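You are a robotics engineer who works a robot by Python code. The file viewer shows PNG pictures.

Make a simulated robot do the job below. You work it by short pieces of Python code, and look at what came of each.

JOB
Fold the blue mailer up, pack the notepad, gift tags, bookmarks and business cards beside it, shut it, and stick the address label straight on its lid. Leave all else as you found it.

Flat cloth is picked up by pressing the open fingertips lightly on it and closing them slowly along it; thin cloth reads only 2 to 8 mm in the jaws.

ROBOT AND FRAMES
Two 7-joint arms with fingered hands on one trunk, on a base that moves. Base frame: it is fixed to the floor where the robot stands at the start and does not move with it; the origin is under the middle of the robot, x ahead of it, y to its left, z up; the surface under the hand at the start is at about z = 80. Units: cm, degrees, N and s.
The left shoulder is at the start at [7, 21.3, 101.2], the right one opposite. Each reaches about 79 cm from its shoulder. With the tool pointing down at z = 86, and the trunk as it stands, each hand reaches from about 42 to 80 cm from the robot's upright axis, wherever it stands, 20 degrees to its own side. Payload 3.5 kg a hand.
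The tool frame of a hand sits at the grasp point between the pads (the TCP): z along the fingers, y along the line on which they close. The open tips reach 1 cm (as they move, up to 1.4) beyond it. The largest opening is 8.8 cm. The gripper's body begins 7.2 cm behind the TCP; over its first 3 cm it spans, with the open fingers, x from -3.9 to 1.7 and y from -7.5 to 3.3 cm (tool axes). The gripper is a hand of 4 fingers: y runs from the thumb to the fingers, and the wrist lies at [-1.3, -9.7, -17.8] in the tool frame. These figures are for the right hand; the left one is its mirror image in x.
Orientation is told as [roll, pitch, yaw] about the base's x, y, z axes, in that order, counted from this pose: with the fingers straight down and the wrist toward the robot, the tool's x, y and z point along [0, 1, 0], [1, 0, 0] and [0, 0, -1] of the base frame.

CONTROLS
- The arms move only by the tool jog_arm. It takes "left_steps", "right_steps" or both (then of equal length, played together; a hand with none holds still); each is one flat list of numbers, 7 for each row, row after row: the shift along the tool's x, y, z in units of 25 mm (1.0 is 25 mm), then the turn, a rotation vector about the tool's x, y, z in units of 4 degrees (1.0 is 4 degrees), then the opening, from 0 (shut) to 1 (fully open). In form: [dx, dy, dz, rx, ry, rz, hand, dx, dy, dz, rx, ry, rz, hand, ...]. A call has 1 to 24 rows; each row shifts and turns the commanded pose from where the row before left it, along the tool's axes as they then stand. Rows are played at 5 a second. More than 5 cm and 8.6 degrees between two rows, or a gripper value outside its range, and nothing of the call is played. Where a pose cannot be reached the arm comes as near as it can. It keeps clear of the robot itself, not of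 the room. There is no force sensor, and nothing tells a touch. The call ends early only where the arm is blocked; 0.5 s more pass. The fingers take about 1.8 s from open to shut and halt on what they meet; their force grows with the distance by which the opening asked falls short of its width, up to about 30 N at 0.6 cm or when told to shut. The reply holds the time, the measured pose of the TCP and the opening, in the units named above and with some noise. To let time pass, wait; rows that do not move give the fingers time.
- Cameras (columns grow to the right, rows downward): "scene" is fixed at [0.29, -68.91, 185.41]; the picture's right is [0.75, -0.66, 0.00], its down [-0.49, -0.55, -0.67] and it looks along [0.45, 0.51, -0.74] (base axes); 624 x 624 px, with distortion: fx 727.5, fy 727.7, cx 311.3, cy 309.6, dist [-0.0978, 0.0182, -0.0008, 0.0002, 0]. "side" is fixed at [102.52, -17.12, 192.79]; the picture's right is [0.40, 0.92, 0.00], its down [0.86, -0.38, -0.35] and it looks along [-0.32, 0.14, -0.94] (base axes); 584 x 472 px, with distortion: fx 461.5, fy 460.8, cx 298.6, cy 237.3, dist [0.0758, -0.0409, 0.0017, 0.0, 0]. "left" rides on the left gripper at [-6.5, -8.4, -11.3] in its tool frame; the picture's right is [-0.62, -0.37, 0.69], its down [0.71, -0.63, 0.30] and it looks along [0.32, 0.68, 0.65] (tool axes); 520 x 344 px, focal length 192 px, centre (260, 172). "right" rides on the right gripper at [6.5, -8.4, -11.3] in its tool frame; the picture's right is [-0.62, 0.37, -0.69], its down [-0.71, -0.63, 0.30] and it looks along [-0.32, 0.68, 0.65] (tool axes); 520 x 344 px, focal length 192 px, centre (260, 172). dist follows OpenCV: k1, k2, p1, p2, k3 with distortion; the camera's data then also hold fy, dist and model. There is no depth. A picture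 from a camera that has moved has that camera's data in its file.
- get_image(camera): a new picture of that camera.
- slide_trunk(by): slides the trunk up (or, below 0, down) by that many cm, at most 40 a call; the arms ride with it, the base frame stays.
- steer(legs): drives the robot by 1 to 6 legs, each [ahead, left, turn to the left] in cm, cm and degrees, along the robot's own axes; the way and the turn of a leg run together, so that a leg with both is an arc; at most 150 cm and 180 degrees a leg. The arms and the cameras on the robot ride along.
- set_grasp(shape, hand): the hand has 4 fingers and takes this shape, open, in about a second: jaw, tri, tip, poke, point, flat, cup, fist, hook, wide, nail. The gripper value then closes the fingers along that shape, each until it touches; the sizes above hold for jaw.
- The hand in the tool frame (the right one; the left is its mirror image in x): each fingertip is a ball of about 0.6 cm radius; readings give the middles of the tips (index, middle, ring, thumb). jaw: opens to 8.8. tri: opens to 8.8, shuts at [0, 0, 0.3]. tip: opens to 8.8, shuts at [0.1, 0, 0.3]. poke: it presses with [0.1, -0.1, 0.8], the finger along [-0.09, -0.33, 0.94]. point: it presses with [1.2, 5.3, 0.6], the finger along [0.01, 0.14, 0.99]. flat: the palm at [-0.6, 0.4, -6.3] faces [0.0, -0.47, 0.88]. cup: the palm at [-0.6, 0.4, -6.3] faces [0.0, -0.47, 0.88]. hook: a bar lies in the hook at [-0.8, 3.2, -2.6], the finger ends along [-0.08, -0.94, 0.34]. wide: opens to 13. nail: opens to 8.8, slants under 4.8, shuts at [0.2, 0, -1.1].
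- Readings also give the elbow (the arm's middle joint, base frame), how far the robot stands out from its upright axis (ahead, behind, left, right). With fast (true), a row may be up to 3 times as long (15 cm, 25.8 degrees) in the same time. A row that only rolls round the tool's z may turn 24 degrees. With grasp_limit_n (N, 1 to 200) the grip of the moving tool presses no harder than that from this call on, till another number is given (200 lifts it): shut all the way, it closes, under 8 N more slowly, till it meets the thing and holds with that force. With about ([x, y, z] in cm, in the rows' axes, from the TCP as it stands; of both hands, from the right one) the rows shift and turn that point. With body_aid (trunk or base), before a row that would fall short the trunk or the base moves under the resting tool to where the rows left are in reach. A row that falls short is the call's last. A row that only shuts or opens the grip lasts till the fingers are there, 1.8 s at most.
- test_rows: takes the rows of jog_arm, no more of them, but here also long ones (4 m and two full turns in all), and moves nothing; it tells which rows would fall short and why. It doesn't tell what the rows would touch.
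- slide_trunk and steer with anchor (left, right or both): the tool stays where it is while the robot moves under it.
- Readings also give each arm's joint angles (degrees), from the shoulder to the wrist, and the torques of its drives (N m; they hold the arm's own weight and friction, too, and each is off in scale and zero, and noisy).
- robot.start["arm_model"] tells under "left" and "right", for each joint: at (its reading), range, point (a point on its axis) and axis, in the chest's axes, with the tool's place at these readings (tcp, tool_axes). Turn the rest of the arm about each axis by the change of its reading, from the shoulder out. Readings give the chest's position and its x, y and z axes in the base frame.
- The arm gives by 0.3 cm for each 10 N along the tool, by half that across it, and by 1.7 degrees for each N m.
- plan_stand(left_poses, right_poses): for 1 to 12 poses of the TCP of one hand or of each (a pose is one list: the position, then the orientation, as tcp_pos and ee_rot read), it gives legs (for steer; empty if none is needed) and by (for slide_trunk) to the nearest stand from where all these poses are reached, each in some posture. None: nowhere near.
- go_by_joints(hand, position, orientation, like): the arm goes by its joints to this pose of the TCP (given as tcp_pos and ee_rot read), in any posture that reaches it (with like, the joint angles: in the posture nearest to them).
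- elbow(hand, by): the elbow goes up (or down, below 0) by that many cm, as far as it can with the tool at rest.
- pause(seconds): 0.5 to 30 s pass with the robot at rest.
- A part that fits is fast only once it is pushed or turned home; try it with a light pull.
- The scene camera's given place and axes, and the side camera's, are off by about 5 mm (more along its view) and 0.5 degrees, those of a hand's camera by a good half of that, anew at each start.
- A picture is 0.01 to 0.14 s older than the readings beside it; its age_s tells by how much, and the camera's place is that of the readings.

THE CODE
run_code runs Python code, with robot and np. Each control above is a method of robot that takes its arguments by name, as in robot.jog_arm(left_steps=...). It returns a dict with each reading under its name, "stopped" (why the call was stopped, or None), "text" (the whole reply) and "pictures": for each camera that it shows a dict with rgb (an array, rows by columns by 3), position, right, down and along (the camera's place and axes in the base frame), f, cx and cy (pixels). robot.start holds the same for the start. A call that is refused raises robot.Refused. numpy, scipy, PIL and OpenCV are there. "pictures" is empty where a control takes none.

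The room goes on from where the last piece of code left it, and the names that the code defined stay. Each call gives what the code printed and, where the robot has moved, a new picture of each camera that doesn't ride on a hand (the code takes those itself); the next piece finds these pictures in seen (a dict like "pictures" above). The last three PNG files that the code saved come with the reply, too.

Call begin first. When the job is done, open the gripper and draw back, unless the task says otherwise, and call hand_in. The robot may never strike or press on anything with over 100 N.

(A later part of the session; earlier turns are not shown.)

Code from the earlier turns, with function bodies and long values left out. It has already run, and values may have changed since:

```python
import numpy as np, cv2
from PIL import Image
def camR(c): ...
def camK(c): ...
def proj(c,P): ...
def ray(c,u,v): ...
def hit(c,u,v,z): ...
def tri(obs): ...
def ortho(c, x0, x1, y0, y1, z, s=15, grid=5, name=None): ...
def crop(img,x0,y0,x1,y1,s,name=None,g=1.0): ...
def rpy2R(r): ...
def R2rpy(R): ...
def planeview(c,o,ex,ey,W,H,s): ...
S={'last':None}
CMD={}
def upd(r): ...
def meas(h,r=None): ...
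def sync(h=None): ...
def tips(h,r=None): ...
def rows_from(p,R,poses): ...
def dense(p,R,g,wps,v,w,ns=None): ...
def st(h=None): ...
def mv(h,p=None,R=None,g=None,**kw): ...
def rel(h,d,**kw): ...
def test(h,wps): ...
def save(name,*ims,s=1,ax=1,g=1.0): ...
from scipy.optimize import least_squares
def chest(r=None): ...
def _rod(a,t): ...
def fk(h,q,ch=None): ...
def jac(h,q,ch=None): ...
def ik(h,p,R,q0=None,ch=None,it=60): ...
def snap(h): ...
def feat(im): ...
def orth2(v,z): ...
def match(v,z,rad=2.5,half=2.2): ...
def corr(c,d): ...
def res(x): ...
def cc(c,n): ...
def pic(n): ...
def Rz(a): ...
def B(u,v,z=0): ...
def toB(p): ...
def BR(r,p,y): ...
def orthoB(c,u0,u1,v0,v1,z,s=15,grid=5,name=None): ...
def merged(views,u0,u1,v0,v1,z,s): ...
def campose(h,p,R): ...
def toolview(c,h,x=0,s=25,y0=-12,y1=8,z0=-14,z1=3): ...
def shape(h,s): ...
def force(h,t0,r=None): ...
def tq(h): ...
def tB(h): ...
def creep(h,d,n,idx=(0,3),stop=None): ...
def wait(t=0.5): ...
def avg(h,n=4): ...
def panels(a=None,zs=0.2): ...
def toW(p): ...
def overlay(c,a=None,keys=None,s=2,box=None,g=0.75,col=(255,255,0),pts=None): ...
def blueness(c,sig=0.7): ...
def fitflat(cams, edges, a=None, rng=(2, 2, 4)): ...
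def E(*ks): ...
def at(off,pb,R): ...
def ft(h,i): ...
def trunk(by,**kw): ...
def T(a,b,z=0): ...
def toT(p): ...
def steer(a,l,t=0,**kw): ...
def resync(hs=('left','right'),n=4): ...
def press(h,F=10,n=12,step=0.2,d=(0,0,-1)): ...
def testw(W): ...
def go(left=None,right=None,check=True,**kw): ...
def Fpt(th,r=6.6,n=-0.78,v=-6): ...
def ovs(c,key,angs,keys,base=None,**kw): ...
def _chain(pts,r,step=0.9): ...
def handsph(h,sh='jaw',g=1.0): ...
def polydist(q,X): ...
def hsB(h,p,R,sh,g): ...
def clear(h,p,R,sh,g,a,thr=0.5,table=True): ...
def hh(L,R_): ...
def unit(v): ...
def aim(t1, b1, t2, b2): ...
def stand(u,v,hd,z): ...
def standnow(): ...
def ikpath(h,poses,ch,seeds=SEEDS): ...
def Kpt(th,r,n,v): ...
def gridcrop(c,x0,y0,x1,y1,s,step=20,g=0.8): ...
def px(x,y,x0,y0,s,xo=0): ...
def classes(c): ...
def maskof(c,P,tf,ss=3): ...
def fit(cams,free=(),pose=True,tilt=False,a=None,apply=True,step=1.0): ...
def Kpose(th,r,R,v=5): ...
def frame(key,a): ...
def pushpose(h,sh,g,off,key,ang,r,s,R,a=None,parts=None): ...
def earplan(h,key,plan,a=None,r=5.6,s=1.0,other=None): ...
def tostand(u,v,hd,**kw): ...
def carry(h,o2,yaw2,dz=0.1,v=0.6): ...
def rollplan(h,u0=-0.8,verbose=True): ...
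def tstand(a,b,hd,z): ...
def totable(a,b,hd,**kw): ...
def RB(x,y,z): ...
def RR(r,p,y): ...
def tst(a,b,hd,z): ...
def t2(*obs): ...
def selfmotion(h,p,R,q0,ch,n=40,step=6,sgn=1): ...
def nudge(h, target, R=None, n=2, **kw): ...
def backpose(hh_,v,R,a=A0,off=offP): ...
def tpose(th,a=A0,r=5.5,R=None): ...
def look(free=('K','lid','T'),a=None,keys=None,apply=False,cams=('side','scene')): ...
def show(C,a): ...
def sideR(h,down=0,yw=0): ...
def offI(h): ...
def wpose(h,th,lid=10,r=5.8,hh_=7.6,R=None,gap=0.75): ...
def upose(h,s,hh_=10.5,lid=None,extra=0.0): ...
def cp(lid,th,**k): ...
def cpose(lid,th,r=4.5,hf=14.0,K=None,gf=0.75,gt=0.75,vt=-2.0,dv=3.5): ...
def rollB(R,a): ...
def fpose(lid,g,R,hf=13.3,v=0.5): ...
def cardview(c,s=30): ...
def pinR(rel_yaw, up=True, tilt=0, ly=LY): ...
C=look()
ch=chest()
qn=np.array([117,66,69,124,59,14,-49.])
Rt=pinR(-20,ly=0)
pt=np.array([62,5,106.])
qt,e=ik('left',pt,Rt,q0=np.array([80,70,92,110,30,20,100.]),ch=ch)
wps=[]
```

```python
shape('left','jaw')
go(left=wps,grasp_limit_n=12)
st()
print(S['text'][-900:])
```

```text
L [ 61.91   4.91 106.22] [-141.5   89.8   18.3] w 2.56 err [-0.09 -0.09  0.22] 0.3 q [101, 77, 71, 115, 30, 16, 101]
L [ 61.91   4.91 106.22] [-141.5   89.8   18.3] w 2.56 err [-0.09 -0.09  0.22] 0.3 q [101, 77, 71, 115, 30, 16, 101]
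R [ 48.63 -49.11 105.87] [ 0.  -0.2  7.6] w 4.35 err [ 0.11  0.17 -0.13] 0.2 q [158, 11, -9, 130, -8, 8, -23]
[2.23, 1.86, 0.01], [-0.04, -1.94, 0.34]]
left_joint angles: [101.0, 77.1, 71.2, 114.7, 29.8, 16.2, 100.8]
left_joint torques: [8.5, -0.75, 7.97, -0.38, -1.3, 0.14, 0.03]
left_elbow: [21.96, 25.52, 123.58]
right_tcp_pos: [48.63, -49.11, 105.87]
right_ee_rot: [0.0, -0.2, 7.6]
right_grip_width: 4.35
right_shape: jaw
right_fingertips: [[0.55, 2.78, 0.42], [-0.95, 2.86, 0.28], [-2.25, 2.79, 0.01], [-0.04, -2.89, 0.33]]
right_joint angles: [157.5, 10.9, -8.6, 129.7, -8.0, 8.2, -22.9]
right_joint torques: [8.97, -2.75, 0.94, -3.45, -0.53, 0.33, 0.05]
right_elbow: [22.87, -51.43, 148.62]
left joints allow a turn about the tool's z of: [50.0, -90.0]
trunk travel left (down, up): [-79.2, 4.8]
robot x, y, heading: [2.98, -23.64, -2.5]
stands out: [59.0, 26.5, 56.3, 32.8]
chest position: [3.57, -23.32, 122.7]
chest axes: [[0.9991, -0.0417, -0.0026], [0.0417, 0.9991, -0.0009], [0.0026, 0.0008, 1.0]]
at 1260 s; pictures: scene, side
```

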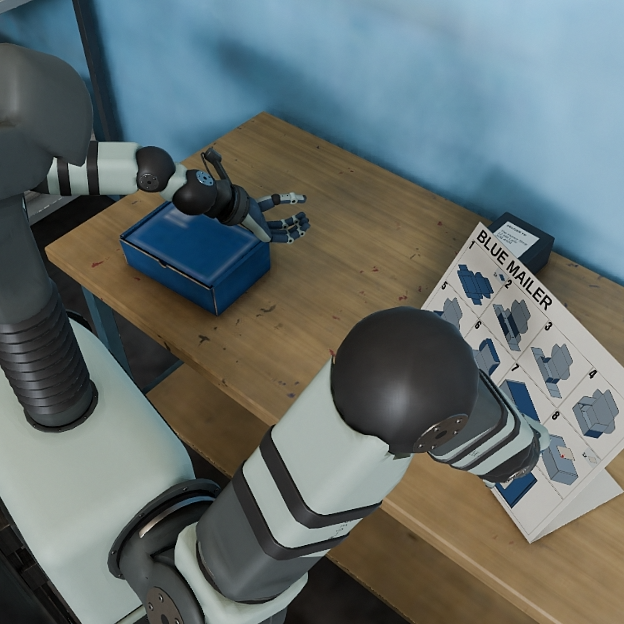

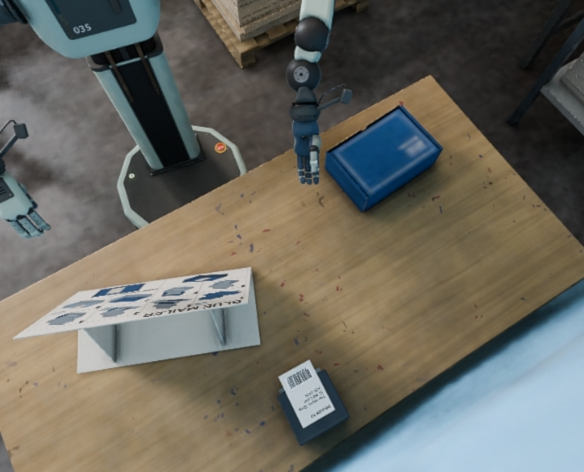

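```python
Rp=pinR(-28)
pA=np.array([74,2,104.])
q_=np.array([101,77,71,115,30,16,101.])
for (a,b,hd,z) in [(-40.4,-75.6,-10.7,122.7),(-34,-66,-28,122.7),(-28,-56,-45,122.7),(-28,-56,-45,112)]:
    q_,e=ik('left',pA,Rp,q0=q_,ch=tst(a,b,hd,z)); print(q_,e)
for p in [(82,-5,96),(88,-10,88),(95.7,-13.5,87.75),(95.7,-13.5,95)]:
    q_,e=ik('left',np.array(p,float),Rp,q0=q_,ch=tst(-28,-56,-45,112)); print(p,q_,e)
    o_=fk('left',q_,tst(-28,-56,-45,112)); print(len(o_), o_[2] if len(o_)>2 else '')
```

```text
[94.91 53.36 70.24 80.91 22.33  1.44 97.92] 0.00011447870518643217
[ 98.79  79.71  69.11 114.08  27.92  25.15 105.73] 0.00036746885999653267
[100.52  94.69  69.24 134.71  39.64  44.92 120.95] 0.007108672325354159
[118.08  89.43  84.21 137.23  76.64  28.63 144.65] 0.007599405363044707
(82, -5, 96) [102.28  74.12  73.19 114.4   45.68  38.36 128.81] 0.002263196764357881
4 [[ 27.06   5.16 112.04]
 [ 31.1   10.57 112.04]
 [ 38.1   15.97 112.56]
 [ 56.19  26.3  113.54]
 [ 64.14   5.53 111.34]
 [ 65.28   1.18 105.69]
 [ 69.28  -0.63 102.38]]
(88, -10, 88) [ 89.4   58.84  69.39  91.01  25.35  34.52 120.2 ] 0.0007245640580501869
4 [[ 27.06   5.16 112.04]
 [ 31.1   10.57 112.04]
 [ 39.31  13.89 112.  ]
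 [ 59.46  19.14 110.89]
 [ 69.53   0.85 102.92]
 [ 71.28  -3.82  97.69]
 [ 75.28  -5.63  94.38]]
(95.7, -13.5, 87.75) [ 85.82  44.17  71.82  61.38  23.7   19.67 116.03] 0.00036279517033497276
4 [[ 27.06   5.16 112.04]
 [ 31.1   10.57 112.04]
 [ 39.87  11.72 111.59]
 [ 60.63  11.71 109.53]
 [ 75.51  -3.35 102.39]
 [ 78.98  -7.32  97.44]
 [ 82.98  -9.13  94.14]]
(95.7, -13.5, 95) [ 93.89  46.9   75.59  66.07  34.38  20.11 116.24] 0.000425909250903825
4 [[ 27.06   5.16 112.04]
 [ 31.1   10.57 112.04]
 [ 39.81  12.13 112.46]
 [ 60.64  12.99 112.89]
 [ 75.56  -3.33 109.65]
 [ 78.98  -7.32 104.69]
 [ 82.98  -9.13 101.39]]
at 1260 s; pictures: none, as the robot has not moved
```

```python
mv('left',np.array([77,2,104.]),Rp,quiet=True)
totable(-34,-66,-28,anchor='left')
resync(); st()
mv('left',np.array([85,-1,104.]),Rp,quiet=True)
totable(-28,-56,-45,anchor='left')
resync(); st()
print(S['text'][-300:])
```

```text
leg [ 2.7 10.9] -17.3 ends at table a,b [-34. -66.]
steer None [7.69, -13.22, -19.8]
[-53.5 -32.9 -31.1 122.6]
table stand [-34.25 -66.01] -28.0
L [ 77.06   1.9  104.25] [136.4  89.9 -68.1] w 2.56 err [0. 0. 0.] 0.1 q [99, 76, 70, 107, 28, 21, 105]
R [ 43.47 -51.19 106.04] [-0.1 -0.3 -9.7] w 4.35 err [0. 0. 0.] 0.0 q [158, 11, -9, 130, -8, 8, -23]
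leg [-0.95 11.82] -16.999999999999996 ends at table a,b [-28. -56.]
steer None [12.43, -2.72, -36.7]
[-46.8 -23.4 -48.  122.5]
table stand [-28.12 -56.2 ] -44.900000000000006
L [ 85.02  -1.31 104.04] [-13.5  89.8 142. ] w 2.56 err [ 0.01 -0.   -0.  ] 0.1 q [102, 80, 68, 109, 34, 33, 117]
R [ 35.52 -49.28 106.01] [  0.1  -0.2 -26.9] w 4.35 err [0. 0. 0.] 0.0 q [158, 11, -9, 130, -8, 8, -23]
low a turn about the tool's z of: [360.0, -120.0]
trunk travel left (down, up): [-78.8, 5.2]
robot x, y, heading: [7.69, -13.22, -19.8]
stands out: [69.7, 26.5, 52.3, 32.8]
chest position: [8.22, -13.24, 122.57]
chest axes: [[0.9411, -0.338, -0.0028], [0.338, 0.9411, -0.0009], [0.003, -0.0001, 1.0]]
at 1274 s; pictures: scene, side
```

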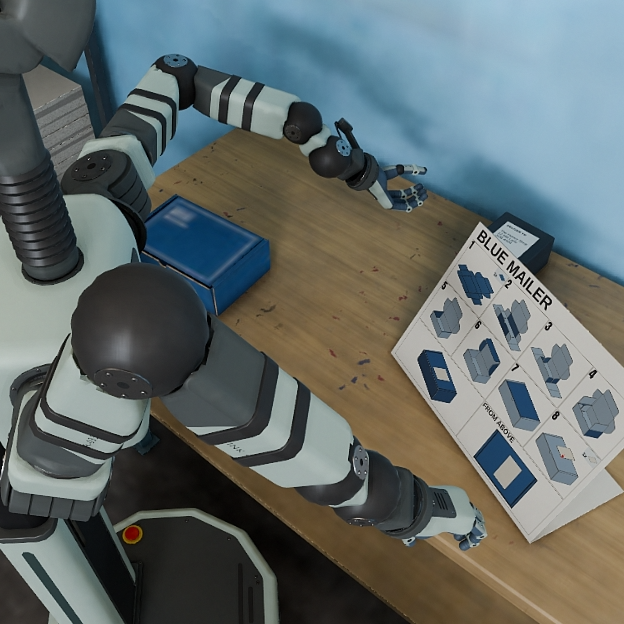

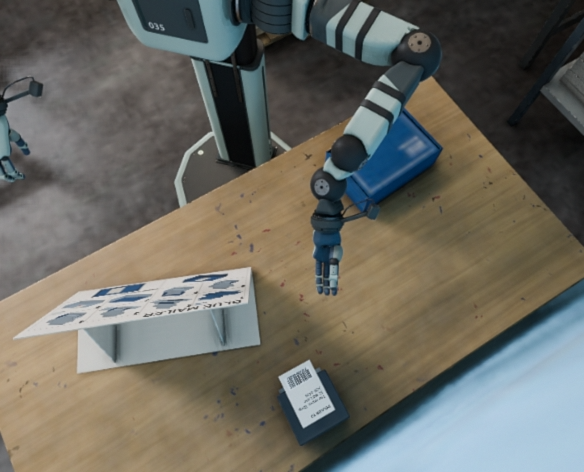

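```python
trunk(-9); resync()
PG=np.array([95.7,-13.5,87.75]); zt=Rp[:,2]
mv('left',PG-7*zt+[0,0,4],Rp,quiet=True)
mv('left',PG-7*zt+[0,0,0.3],Rp)
c1=pic('left')
save('a.png',c1['rgb'],s=2)
print(tips('left'))
```

```text
None [12.73, -2.56, 113.55]
L [ 89.38 -10.7   88.  ] [-13.7  89.8 141.9] w 2.56 err [ 0.06 -0.08 -0.05] 0.2 q [90, 56, 65, 86, 22, 32, 121]
[[ 89.87 -10.4   86.07]
 [ 89.31 -11.69  86.02]
 [ 88.46 -12.73  86.14]
 [ 89.71 -10.81  89.94]]
at 1280 s; pictures: scene, side, a.png
```

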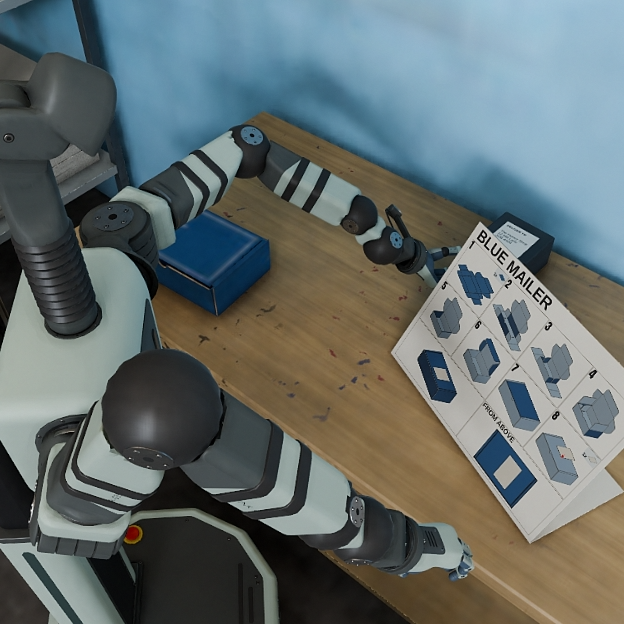

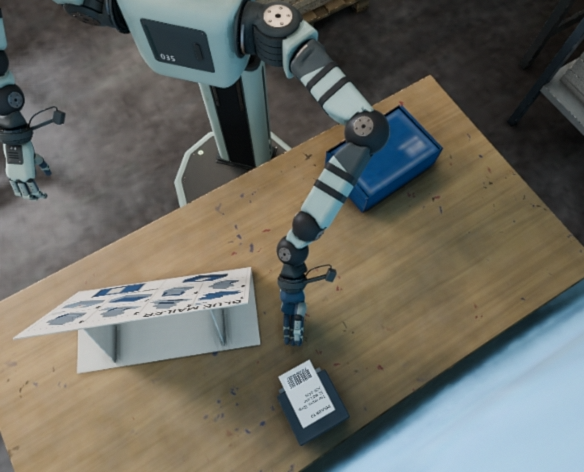

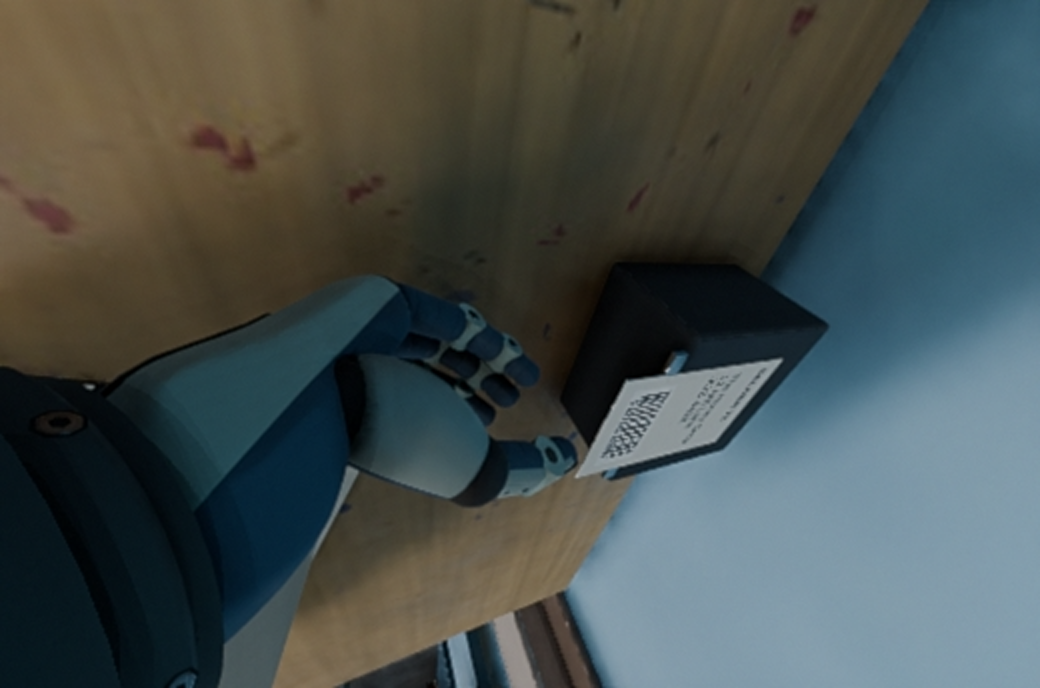

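```python
LC=np.array([[105.75,-9.3,87.75],[106.2,-16.76,87.75],[94.87,-17.43,87.75],[94.27,-9.89,87.75]])
def zoom(c,x0,y0,x1,y1,s=6,pts=(),gam=1.0,grid=10):
    im=c['rgb'][y0:y1,x0:x1]
    im=(255*(im/255.)**gam).astype(np.uint8)
    im=cv2.resize(im,None,fx=s,fy=s,interpolation=cv2.INTER_CUBIC)
    for x in range((x0//grid+1)*grid,x1,grid):
        X=int((x-x0+0.5)*s); cv2.line(im,(X,0),(X,8),(255,255,0),1); cv2.putText(im,str(x),(X-10,20),0,0.35,(255,255,0),1)
    for y in range((y0//grid+1)*grid,y1,grid):
        Y=int((y-y0+0.5)*s); cv2.line(im,(0,Y),(8,Y),(255,255,0),1); cv2.putText(im,str(y),(10,Y+4),0,0.35,(255,255,0),1)
    for p in pts:
        u=np.ravel(proj(c,np.array(p,float)))
        cv2.circle(im,(int((u[0]-x0+0.5)*s),int((u[1]-y0+0.5)*s)),3,(255,0,0),-1)
    return im
print([proj(c1,p) for p in LC])
Image.fromarray(zoom(c1,240,140,420,260,6,list(LC)+list(tips('left')),0.7)).save('a.png')
```

```text
[array([389.72, 181.87]), array([355.93, 221.92]), array([287.26, 239.22]), array([312.18, 191.78])]
at 1280 s; pictures: a.png
```

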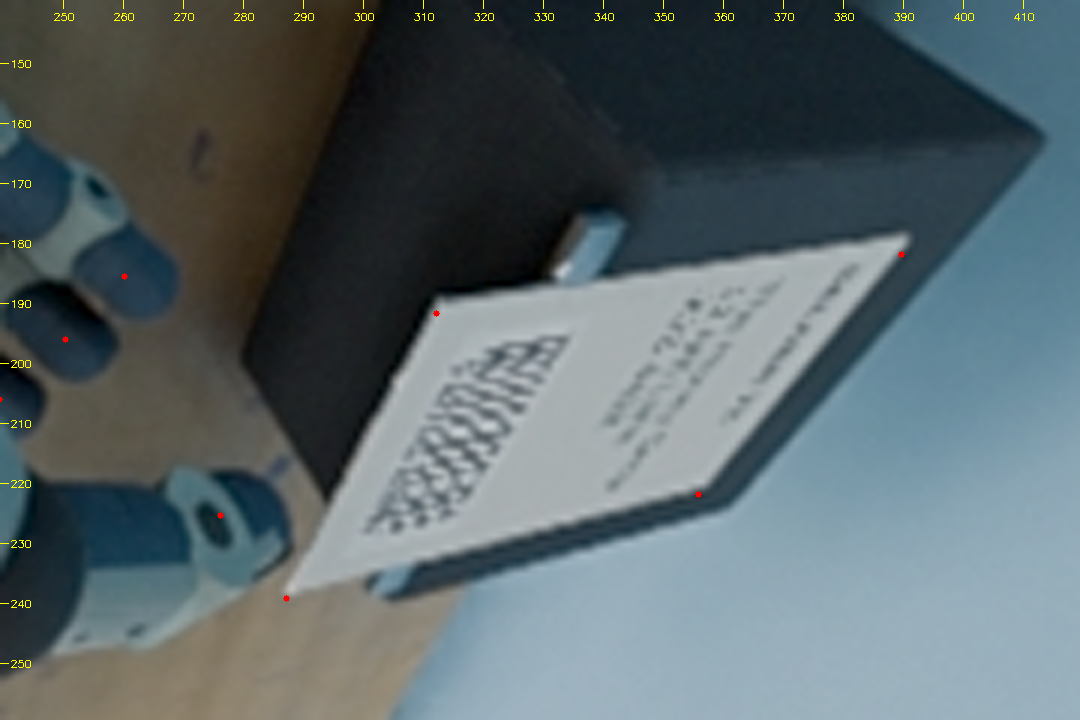

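```python
mv('left',PG-1*zt+[0,1,8],Rp,quiet=True); wait(0.5); c2=pic('left')
mv('left',PG-7*zt+[0,0,4],Rp,quiet=True)
mv('left',PG-7*zt+[0,0,-1.5],Rp,quiet=True); wait(0.5); c3=pic('left')
mv('left',PG-7*zt+[0,0,0],Rp,quiet=True)
for c_,n_ in((c2,'a.png'),(c3,'b.png')):
    u=np.array([np.ravel(proj(c_,p)) for p in LC]); print(u)
    x0,y0=(u.min(0)-20).astype(int); x1,y1=(u.max(0)+20).astype(int)
    Image.fromarray(zoom(c_,x0,y0,x1,y1,6,list(LC),0.7)).save(n_)
```

```text
[[321.83 135.5 ]
 [300.89 179.82]
 [226.92 186.9 ]
 [235.08 132.19]]
[[403.63 191.68]
 [366.01 231.82]
 [295.97 252.52]
 [324.98 205.48]]
at 1285 s; pictures: scene, side, a.png, b.png
```

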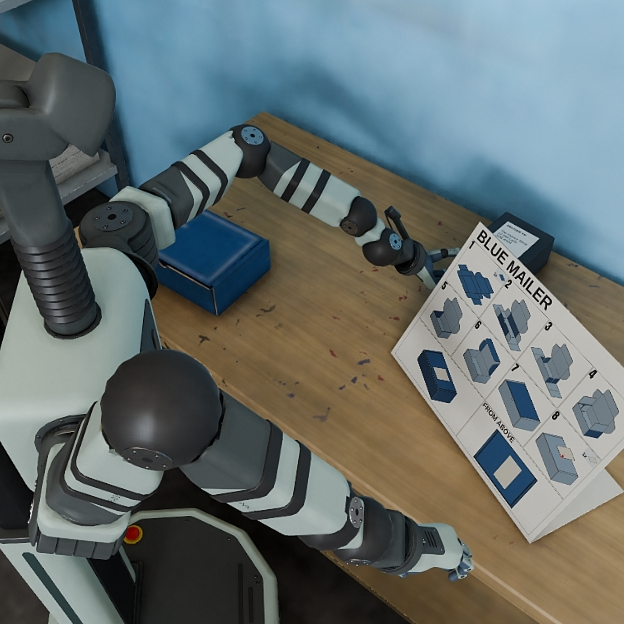

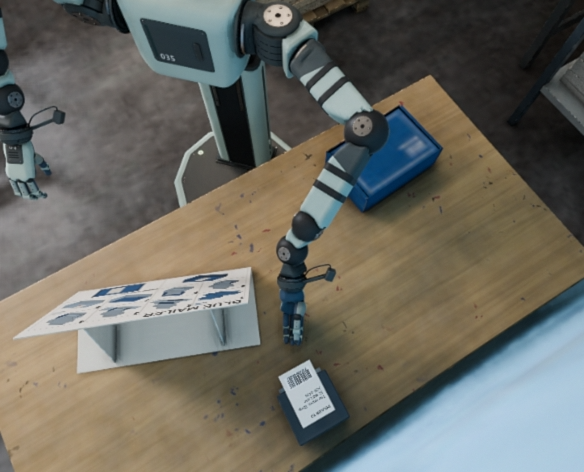

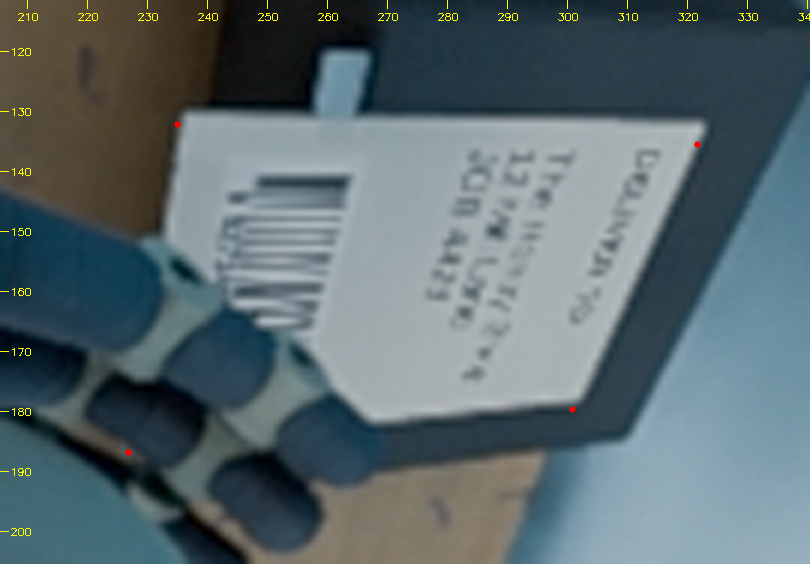

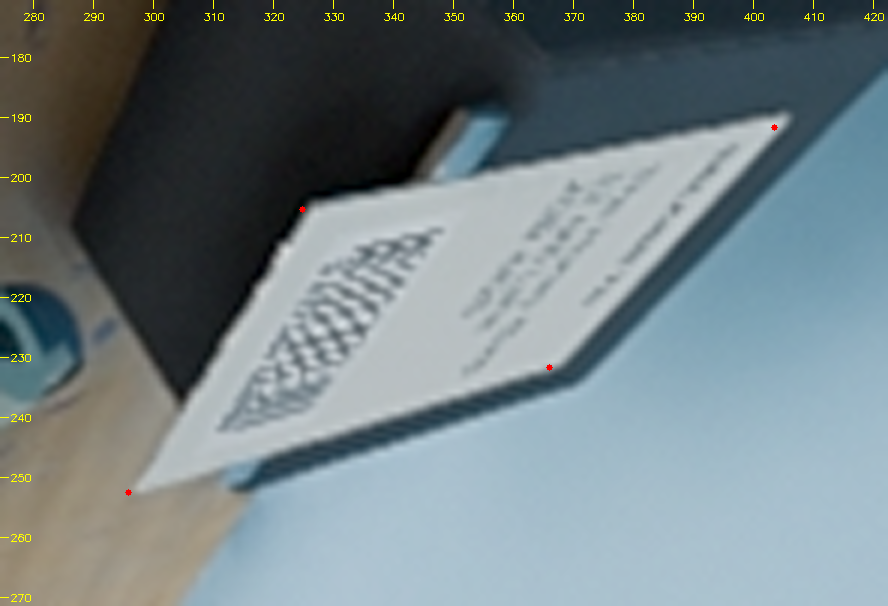

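```python
OB=[(c1,{0:(391,178.3),1:(356.8,220.7),2:(287,239),3:(312.3,189)}),
    (c2,{0:(323.4,131.6),1:(302,178.3),3:(236.2,130)}),
    (c3,{0:(406.5,189.3),1:(367.5,231.5),2:(296.8,252.6),3:(325.8,204.2)})]
def lcorn(x):
    Rl_=Rz(x[3]); L_,W_=x[4]/2,x[5]/2
    return np.array([x[:3]+Rl_@[sx*L_,sy*W_,0] for sx,sy in ((1,1),(1,-1),(-1,-1),(-1,1))])
def rs(x):
    P_=lcorn(x); return np.concatenate([np.ravel(proj(c,P_[k]))-u for c,d in OB for k,u in d.items()])
so=least_squares(rs,[100.2,-13.3,87.75,3.7,11.4,7.5]); print(so.x,so.fun); LX=so.x.copy(); print(lcorn(LX))
for u in [(258,131),(259.5,120),(267.3,120)]:
    p=hit(c2,u,LX[2]-0.1); print(p,Rz(-LX[3])@(np.ravel(p)-LX[:3]))
```

```text
[100.26 -13.11  87.73   4.4   11.41   7.75] [ 0.95  0.33  0.18  0.07  0.28  0.02  0.85  1.04 -0.41  0.35 -0.32  0.32 -0.65  0.33 -0.32 -0.89 -0.36 -0.85 -0.81 -0.3   0.29 -0.51]
[[105.65  -8.81  87.73]
 [106.25 -16.54  87.73]
 [ 94.87 -17.41  87.73]
 [ 94.28  -9.69  87.73]]
Traceback (most recent call last):
  File "code212", line 11, in <module>
    p=hit(c2,u,LX[2]-0.1); print(p,Rz(-LX[3])@(np.ravel(p)-LX[:3]))
TypeError: hit() missing 1 required positional argument: 'z'
at 1285 s; pictures: none, as the robot has not moved
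```

```python
for u in [(258,131),(259.5,120),(267.3,120)]:
    p=hit(c2,u[0],u[1],LX[2]-0.1); print(p,Rz(-LX[3])@(np.ravel(p)-LX[:3]))
for u in [(347,200.5),(353.5,189),(360,189)]:
    p=hit(c3,u[0],u[1],LX[2]-0.1); print(p,Rz(-LX[3])@(np.ravel(p)-LX[:3]))
for ry in (-28,-20,-12):
    R_=pinR(ry,ly=LX[3])
    tp=np.array([[-0.5,0.6,0.3],[0.9,0.6,0.3],[2.3,0.6,0],[0,-0.7,0.3]])
    print(ry,(Rz(-LX[3])@R_@tp.T).T)
    q_,e=ik('left',PG,R_,q0=np.array([86,44,72,61,24,20,116.]),ch=chest()); print(q_,e,fk('left',q_,chest())[2][3:])
```

```text
[96.81 -9.58 87.63] [-3.17  3.79 -0.1 ]
[96.6  -8.35 87.63] [-3.29  5.03 -0.1 ]
[97.48 -8.24 87.63] [-2.41  5.07 -0.1 ]
[97.01 -9.75 87.63] [-2.99  3.61 -0.1 ]
[96.67 -8.29 87.63] [-3.21  5.09 -0.1 ]
[97.6  -8.36 87.63] [-2.29  4.94 -0.1 ]
-28 [[ 0.5   0.3  -0.6 ]
 [-0.16 -0.94 -0.6 ]
 [-1.08 -2.03 -0.6 ]
 [ 0.26 -0.14  0.7 ]]
[ 83.29  43.83  73.12  60.02  22.18  20.37 115.21] 0.00033426951429153074 [[ 60.54  11.25 110.02]
 [ 75.45  -3.53 102.37]
 [ 78.9   -7.53  97.44]
 [ 82.93  -9.29  94.14]]
-20 [[ 0.45  0.37 -0.6 ]
 [-0.03 -0.95 -0.6 ]
 [-0.79 -2.16 -0.6 ]
 [ 0.28 -0.1   0.7 ]]
[ 82.33  40.2   76.21  57.72  27.57  27.71 120.99] 0.0005276440904654798 [[ 60.49   9.36 109.64]
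 [ 75.09  -6.05 102.67]
 [ 78.24  -9.93  97.44]
 [ 82.47 -11.11  94.14]]
-12 [[ 0.4   0.43 -0.6 ]
 [ 0.11 -0.94 -0.6 ]
 [-0.48 -2.25 -0.6 ]
 [ 0.29 -0.06  0.7 ]]
[ 80.99  35.4   80.15  52.6   33.19  33.78 125.95] 0.0007772533085674346 [[ 60.22   6.9  109.06]
 [ 74.99  -8.71 102.94]
 [ 77.91 -12.39  97.44]
 [ 82.27 -12.97  94.14]]
at 1285 s; pictures: none, as the robot has not moved
```

```python
RY=-25
Rp=pinR(RY,ly=LX[3]); zt=Rp[:,2]
def Lp(x,y,z=0): return LX[:3]+Rz(LX[3])@[x,y,z]
def toL(p): return (Rz(-LX[3])@(np.array(p)-LX[:3]).T).T
go(left=[(Lp(-9.5,1.5,0),Rp,0.25),(Lp(-7,0.15,0),Rp,0.25)],v=0.8,quiet=True)
print(toL(meas('left')[0]))
go(left=[(Lp(-5.0,0.15,0),Rp,0.25)],v=0.4,quiet=True)
wait(0.5)
print(toL(meas('left')[0]),toL(tips('left')))
c4=pic('left')
Image.fromarray(zoom(c4,200,120,380,250,6,list(lcorn(LX))+list(tips('left')),0.7)).save('a.png')
cs=pic('side'); Image.fromarray(zoom(cs,260,330,360,450,7,list(lcorn(LX))+list(tips('left')),0.8)).save('b.png')
```

```text
[-6.89 -0.02 -0.01]
[-5.    0.14  0.11] [[-4.47  0.44 -1.66]
 [-5.12 -0.81 -1.49]
 [-5.99 -1.94 -1.56]
 [-4.66  0.03  1.86]]
at 1289 s; pictures: scene, side, a.png, b.png
```

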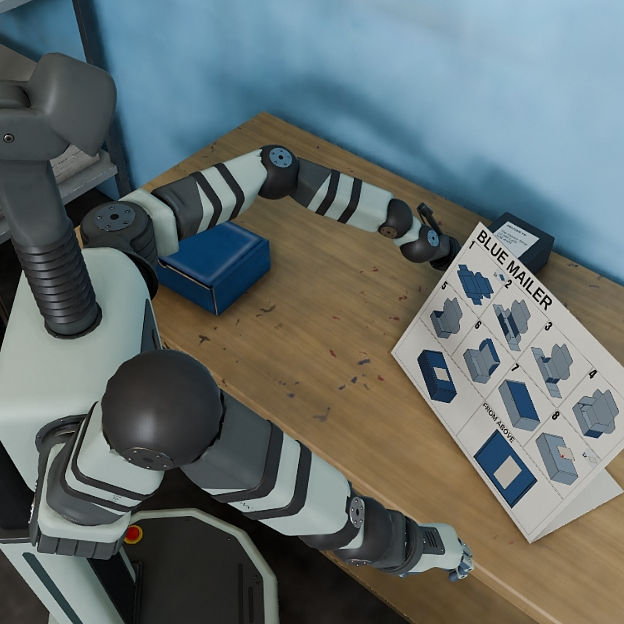

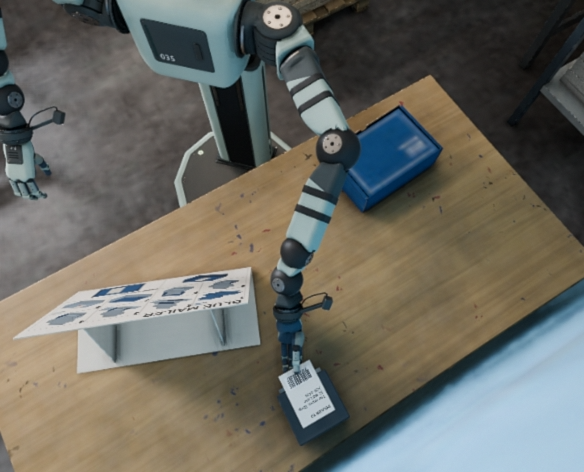

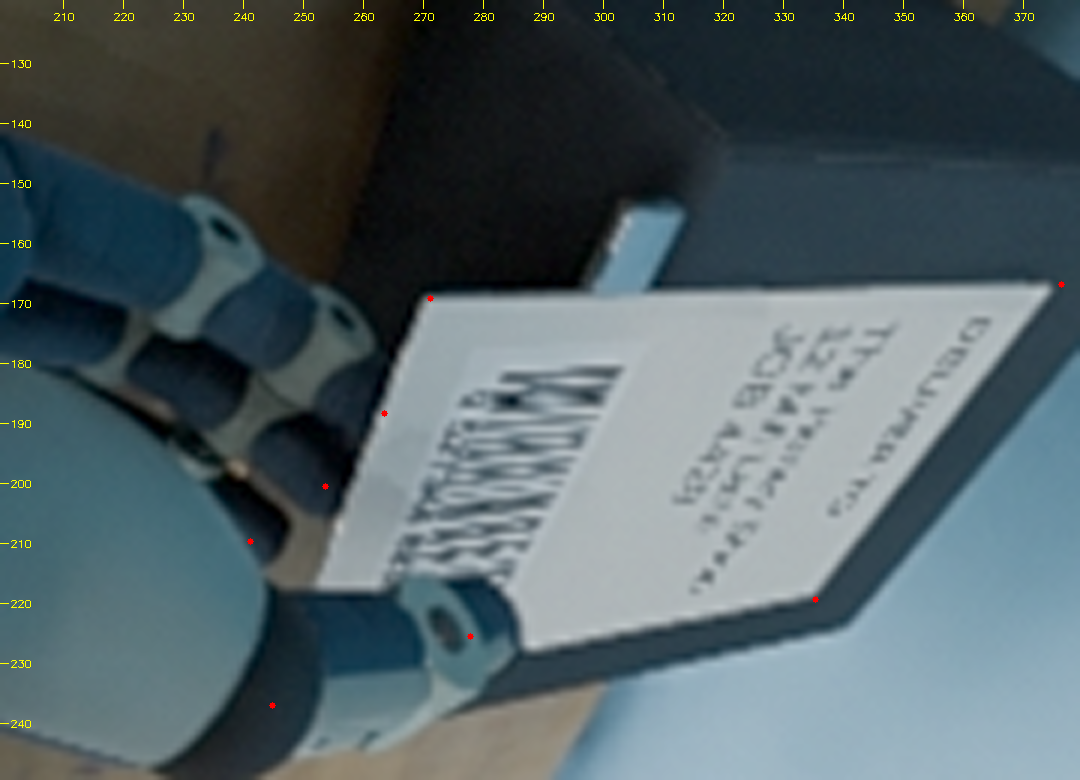

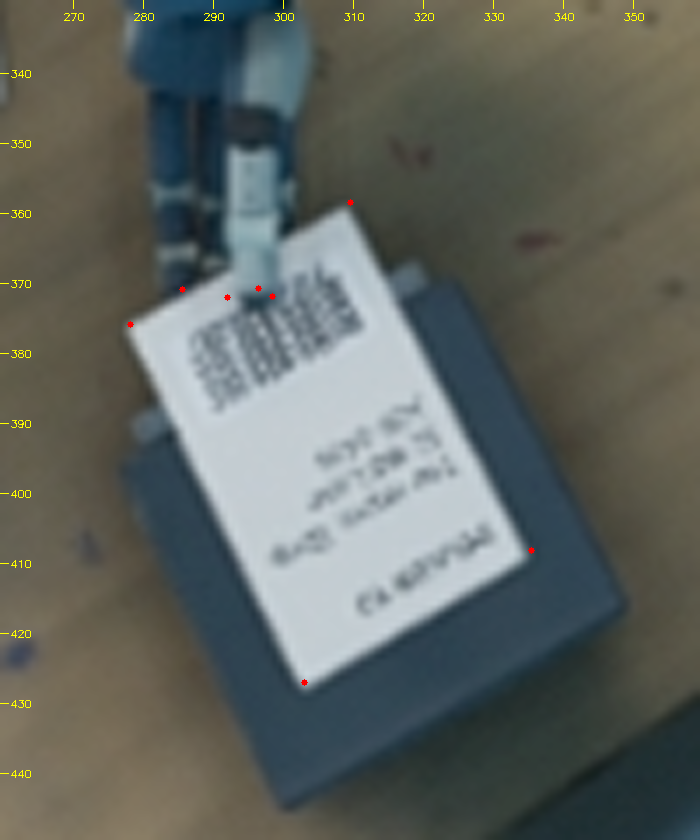

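```python
go(left=[(Lp(-4.58,0.15,-0.05),Rp,0.25)],v=0.3,quiet=True)
print(toL(meas('left')[0]),toL(tips('left')))
p_=CMD['left'][0].copy()
for g_ in (0.15,0.08,0.0):
    go(left=[(p_,Rp,g_)],quiet=True,grasp_limit_n=7)
    print(g_,toL(tips('left'))[:,2])
wait(0.6)
print(toL(meas('left')[0]),toL(tips('left'))); st('left')
c5=pic('left')
Image.fromarray(zoom(c5,200,120,380,250,6,list(lcorn(LX))+list(tips('left')),0.7)).save('a.png')
cs=pic('side'); Image.fromarray(zoom(cs,260,330,360,450,7,list(lcorn(LX))+list(tips('left')),0.8)).save('b.png')
```

```text
[-4.62  0.06 -0.02] [[-4.1   0.36 -1.79]
 [-4.74 -0.89 -1.62]
 [-5.61 -2.02 -1.69]
 [-4.29 -0.05  1.73]]
0.15 [-0.99 -1.28 -1.37  0.57]
0.08 [-0.91 -0.9  -1.09  0.88]
0.0 [-0.47 -0.46 -0.34  0.68]
[-4.61  0.07  0.03] [[-4.18  0.29 -0.42]
 [-4.78 -0.96 -0.38]
 [-5.48 -2.04 -0.3 ]
 [-4.43  0.07  0.54]]
L [ 95.66 -13.4   87.76] [  21.    89.9 -179.8] w 0.0 err [-0.03 -0.08  0.08] 0.2 q [87, 42, 66, 61, 23, 22, 123]
at 1294 s; pictures: scene, side, a.png, b.png
```

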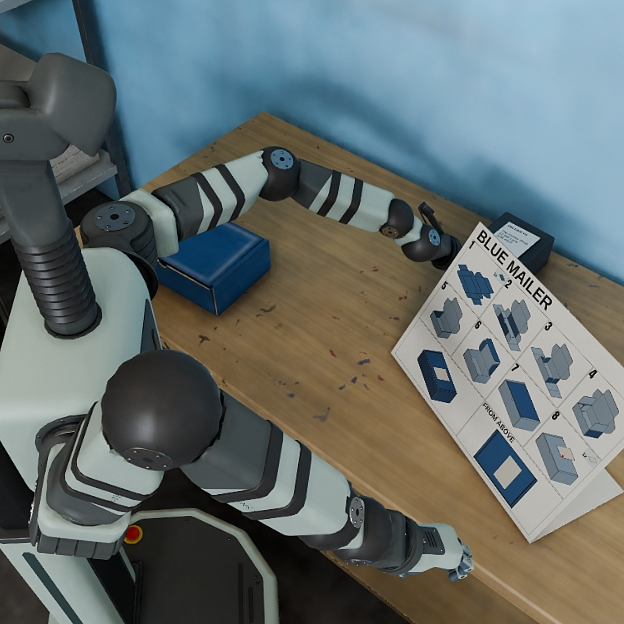

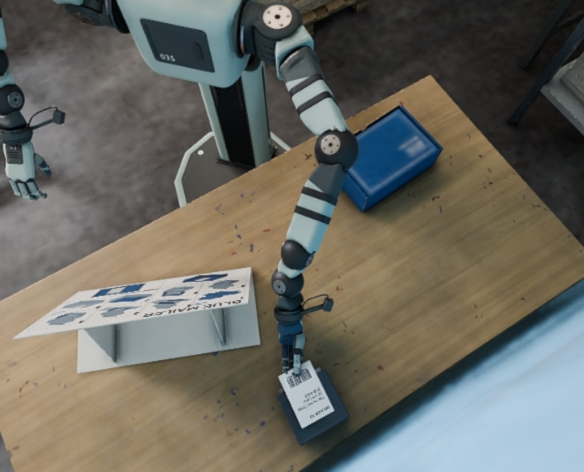

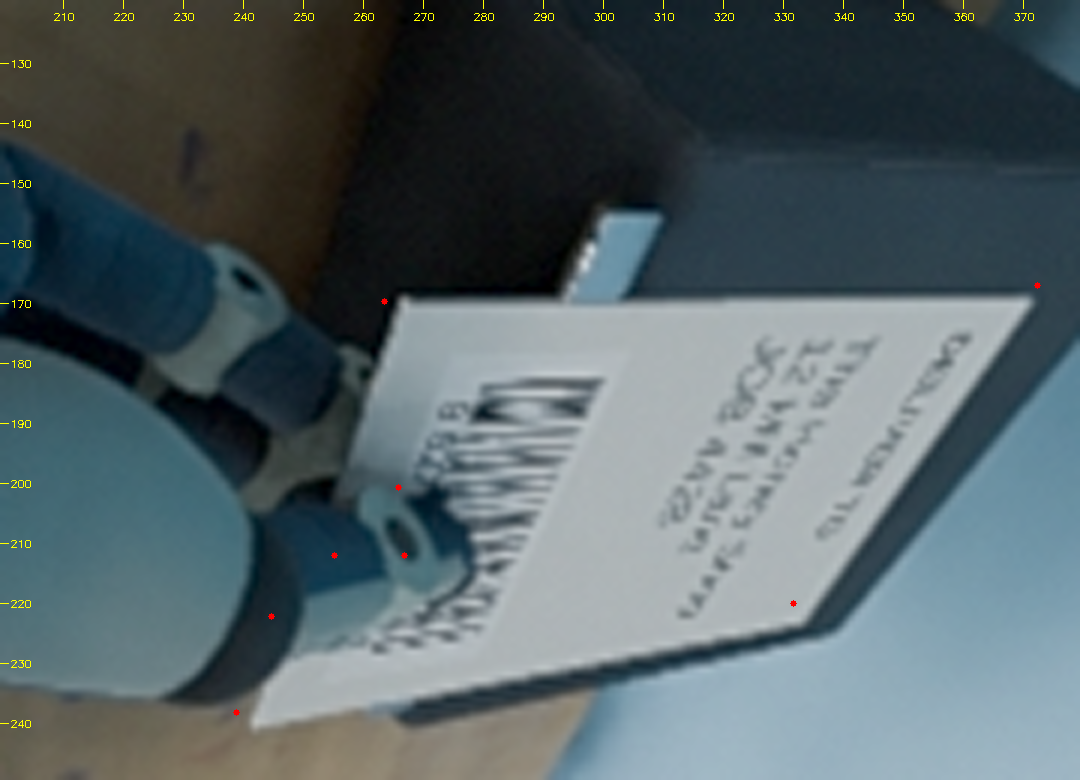

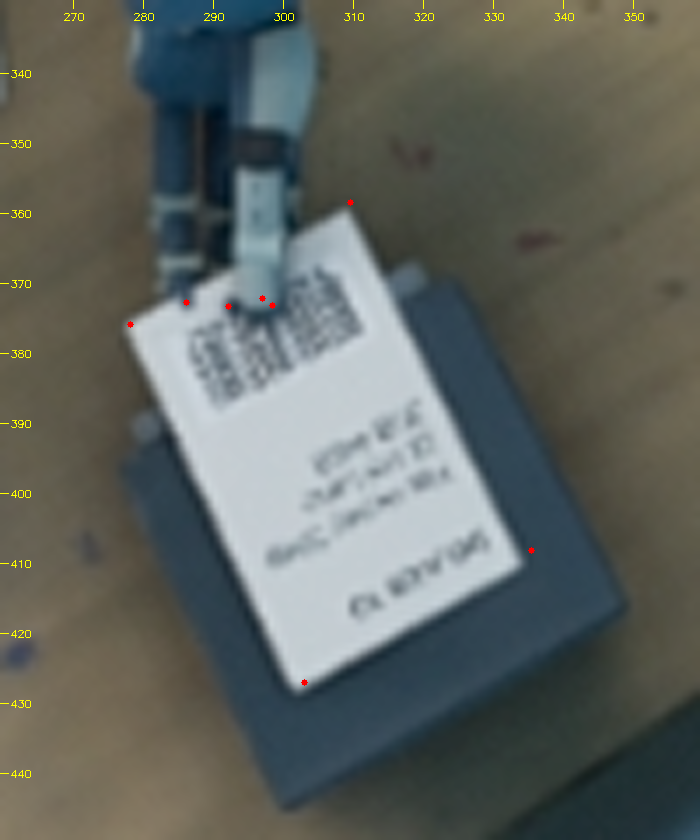

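```python
go(left=[(Lp(-5.4,0.15,0.6),Rp,0.0)],v=0.2,quiet=True)
wait(0.5)
print(toL(meas('left')[0]),toL(tips('left'))); st('left')
c5=pic('left')
Image.fromarray(zoom(c5,200,120,400,260,5,list(lcorn(LX))+list(tips('left')),0.7)).save('a.png')
cs=pic('side'); Image.fromarray(zoom(cs,260,330,360,450,7,list(lcorn(LX))+list(tips('left')),0.8)).save('b.png')
```

```text
[-5.28  0.05  0.53] [[-4.84  0.35 -0.  ]
 [-5.44 -0.98  0.12]
 [-6.22 -2.07  0.3 ]
 [-5.04  0.01  0.93]]
L [ 95.   -13.47  88.26] [  44.8   90.  -155.9] w 0.0 err [ 0.13 -0.09 -0.07] 0.1 q [88, 44, 66, 65, 24, 24, 124]
at 1296 s; pictures: scene, side, a.png, b.png
```

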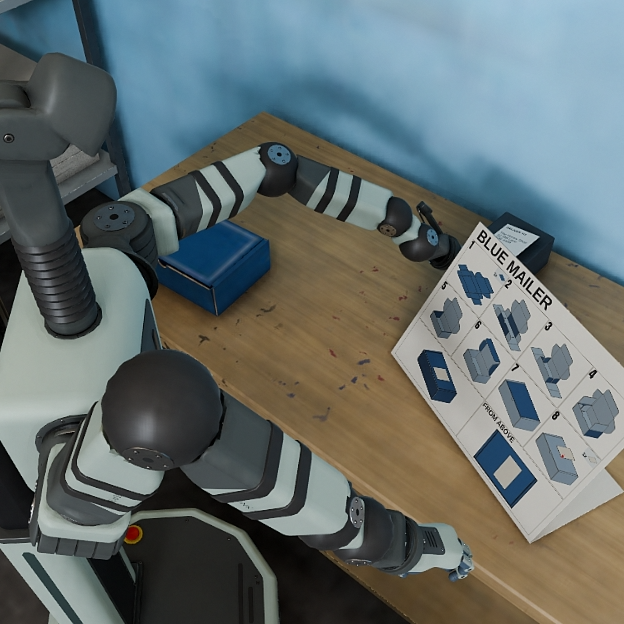

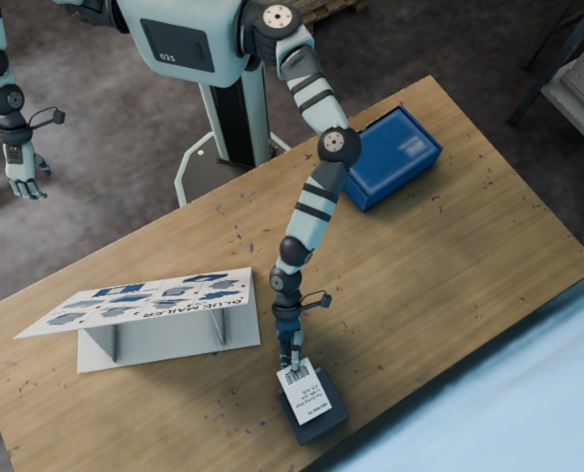

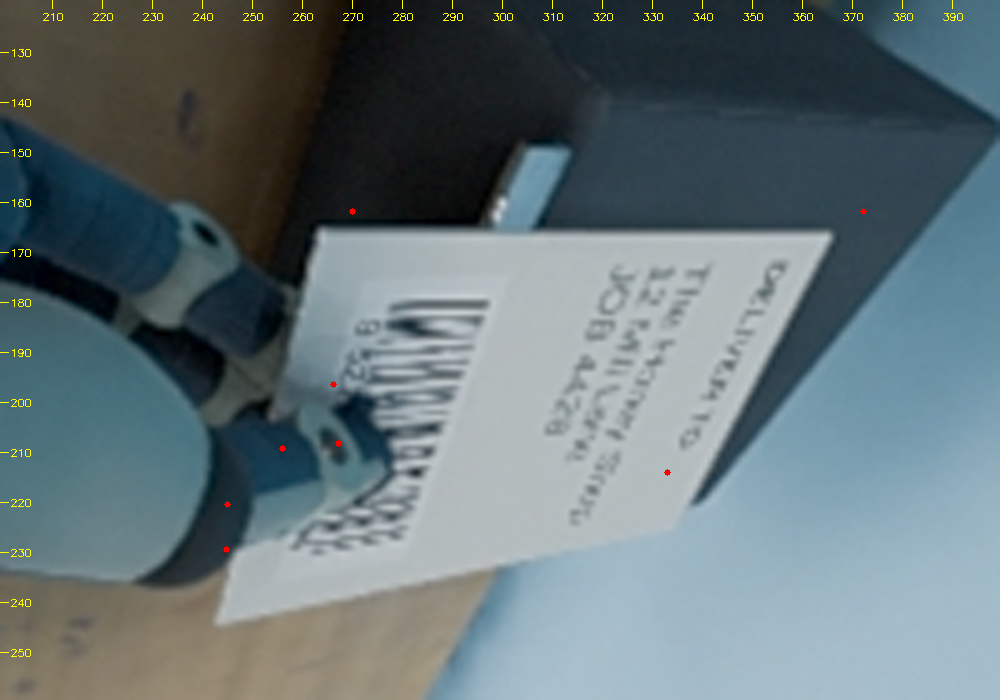

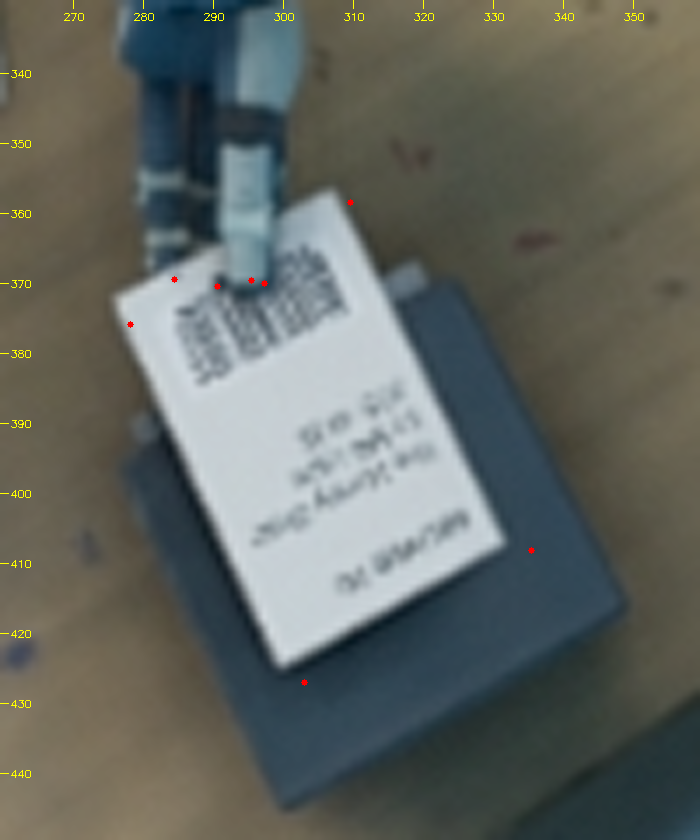

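```python
go(left=[(Lp(-6,1,5),Rp,0.0)],v=0.5,quiet=True)
wait(0.5); c5=pic('left'); wait(2); c6=pic('left')
print(toL(meas('left')[0]),S['last']['left_fingertips']); st('left')
Image.fromarray(zoom(c5,200,120,400,260,5,[],0.7)).save('a.png')
Image.fromarray(zoom(c6,200,120,400,260,5,[],0.7)).save('b.png')
cs=pic('side'); Image.fromarray(zoom(cs,260,330,360,450,7,[],0.8)).save('c.png')
```

```text
[-5.9   0.94  4.85] [[-0.46, 0.53, 0.27], [0.88, 0.36, 0.26], [2.32, 0.23, 0.04], [-0.06, -0.4, 0.23]]
L [ 94.31 -12.63  92.58] [  43.9   89.7 -156.8] w 0.0 err [ 0.11 -0.05 -0.15] 0.3 q [94, 48, 67, 72, 30, 25, 124]
at 1300 s; pictures: scene, side, a.png, b.png, c.png
```

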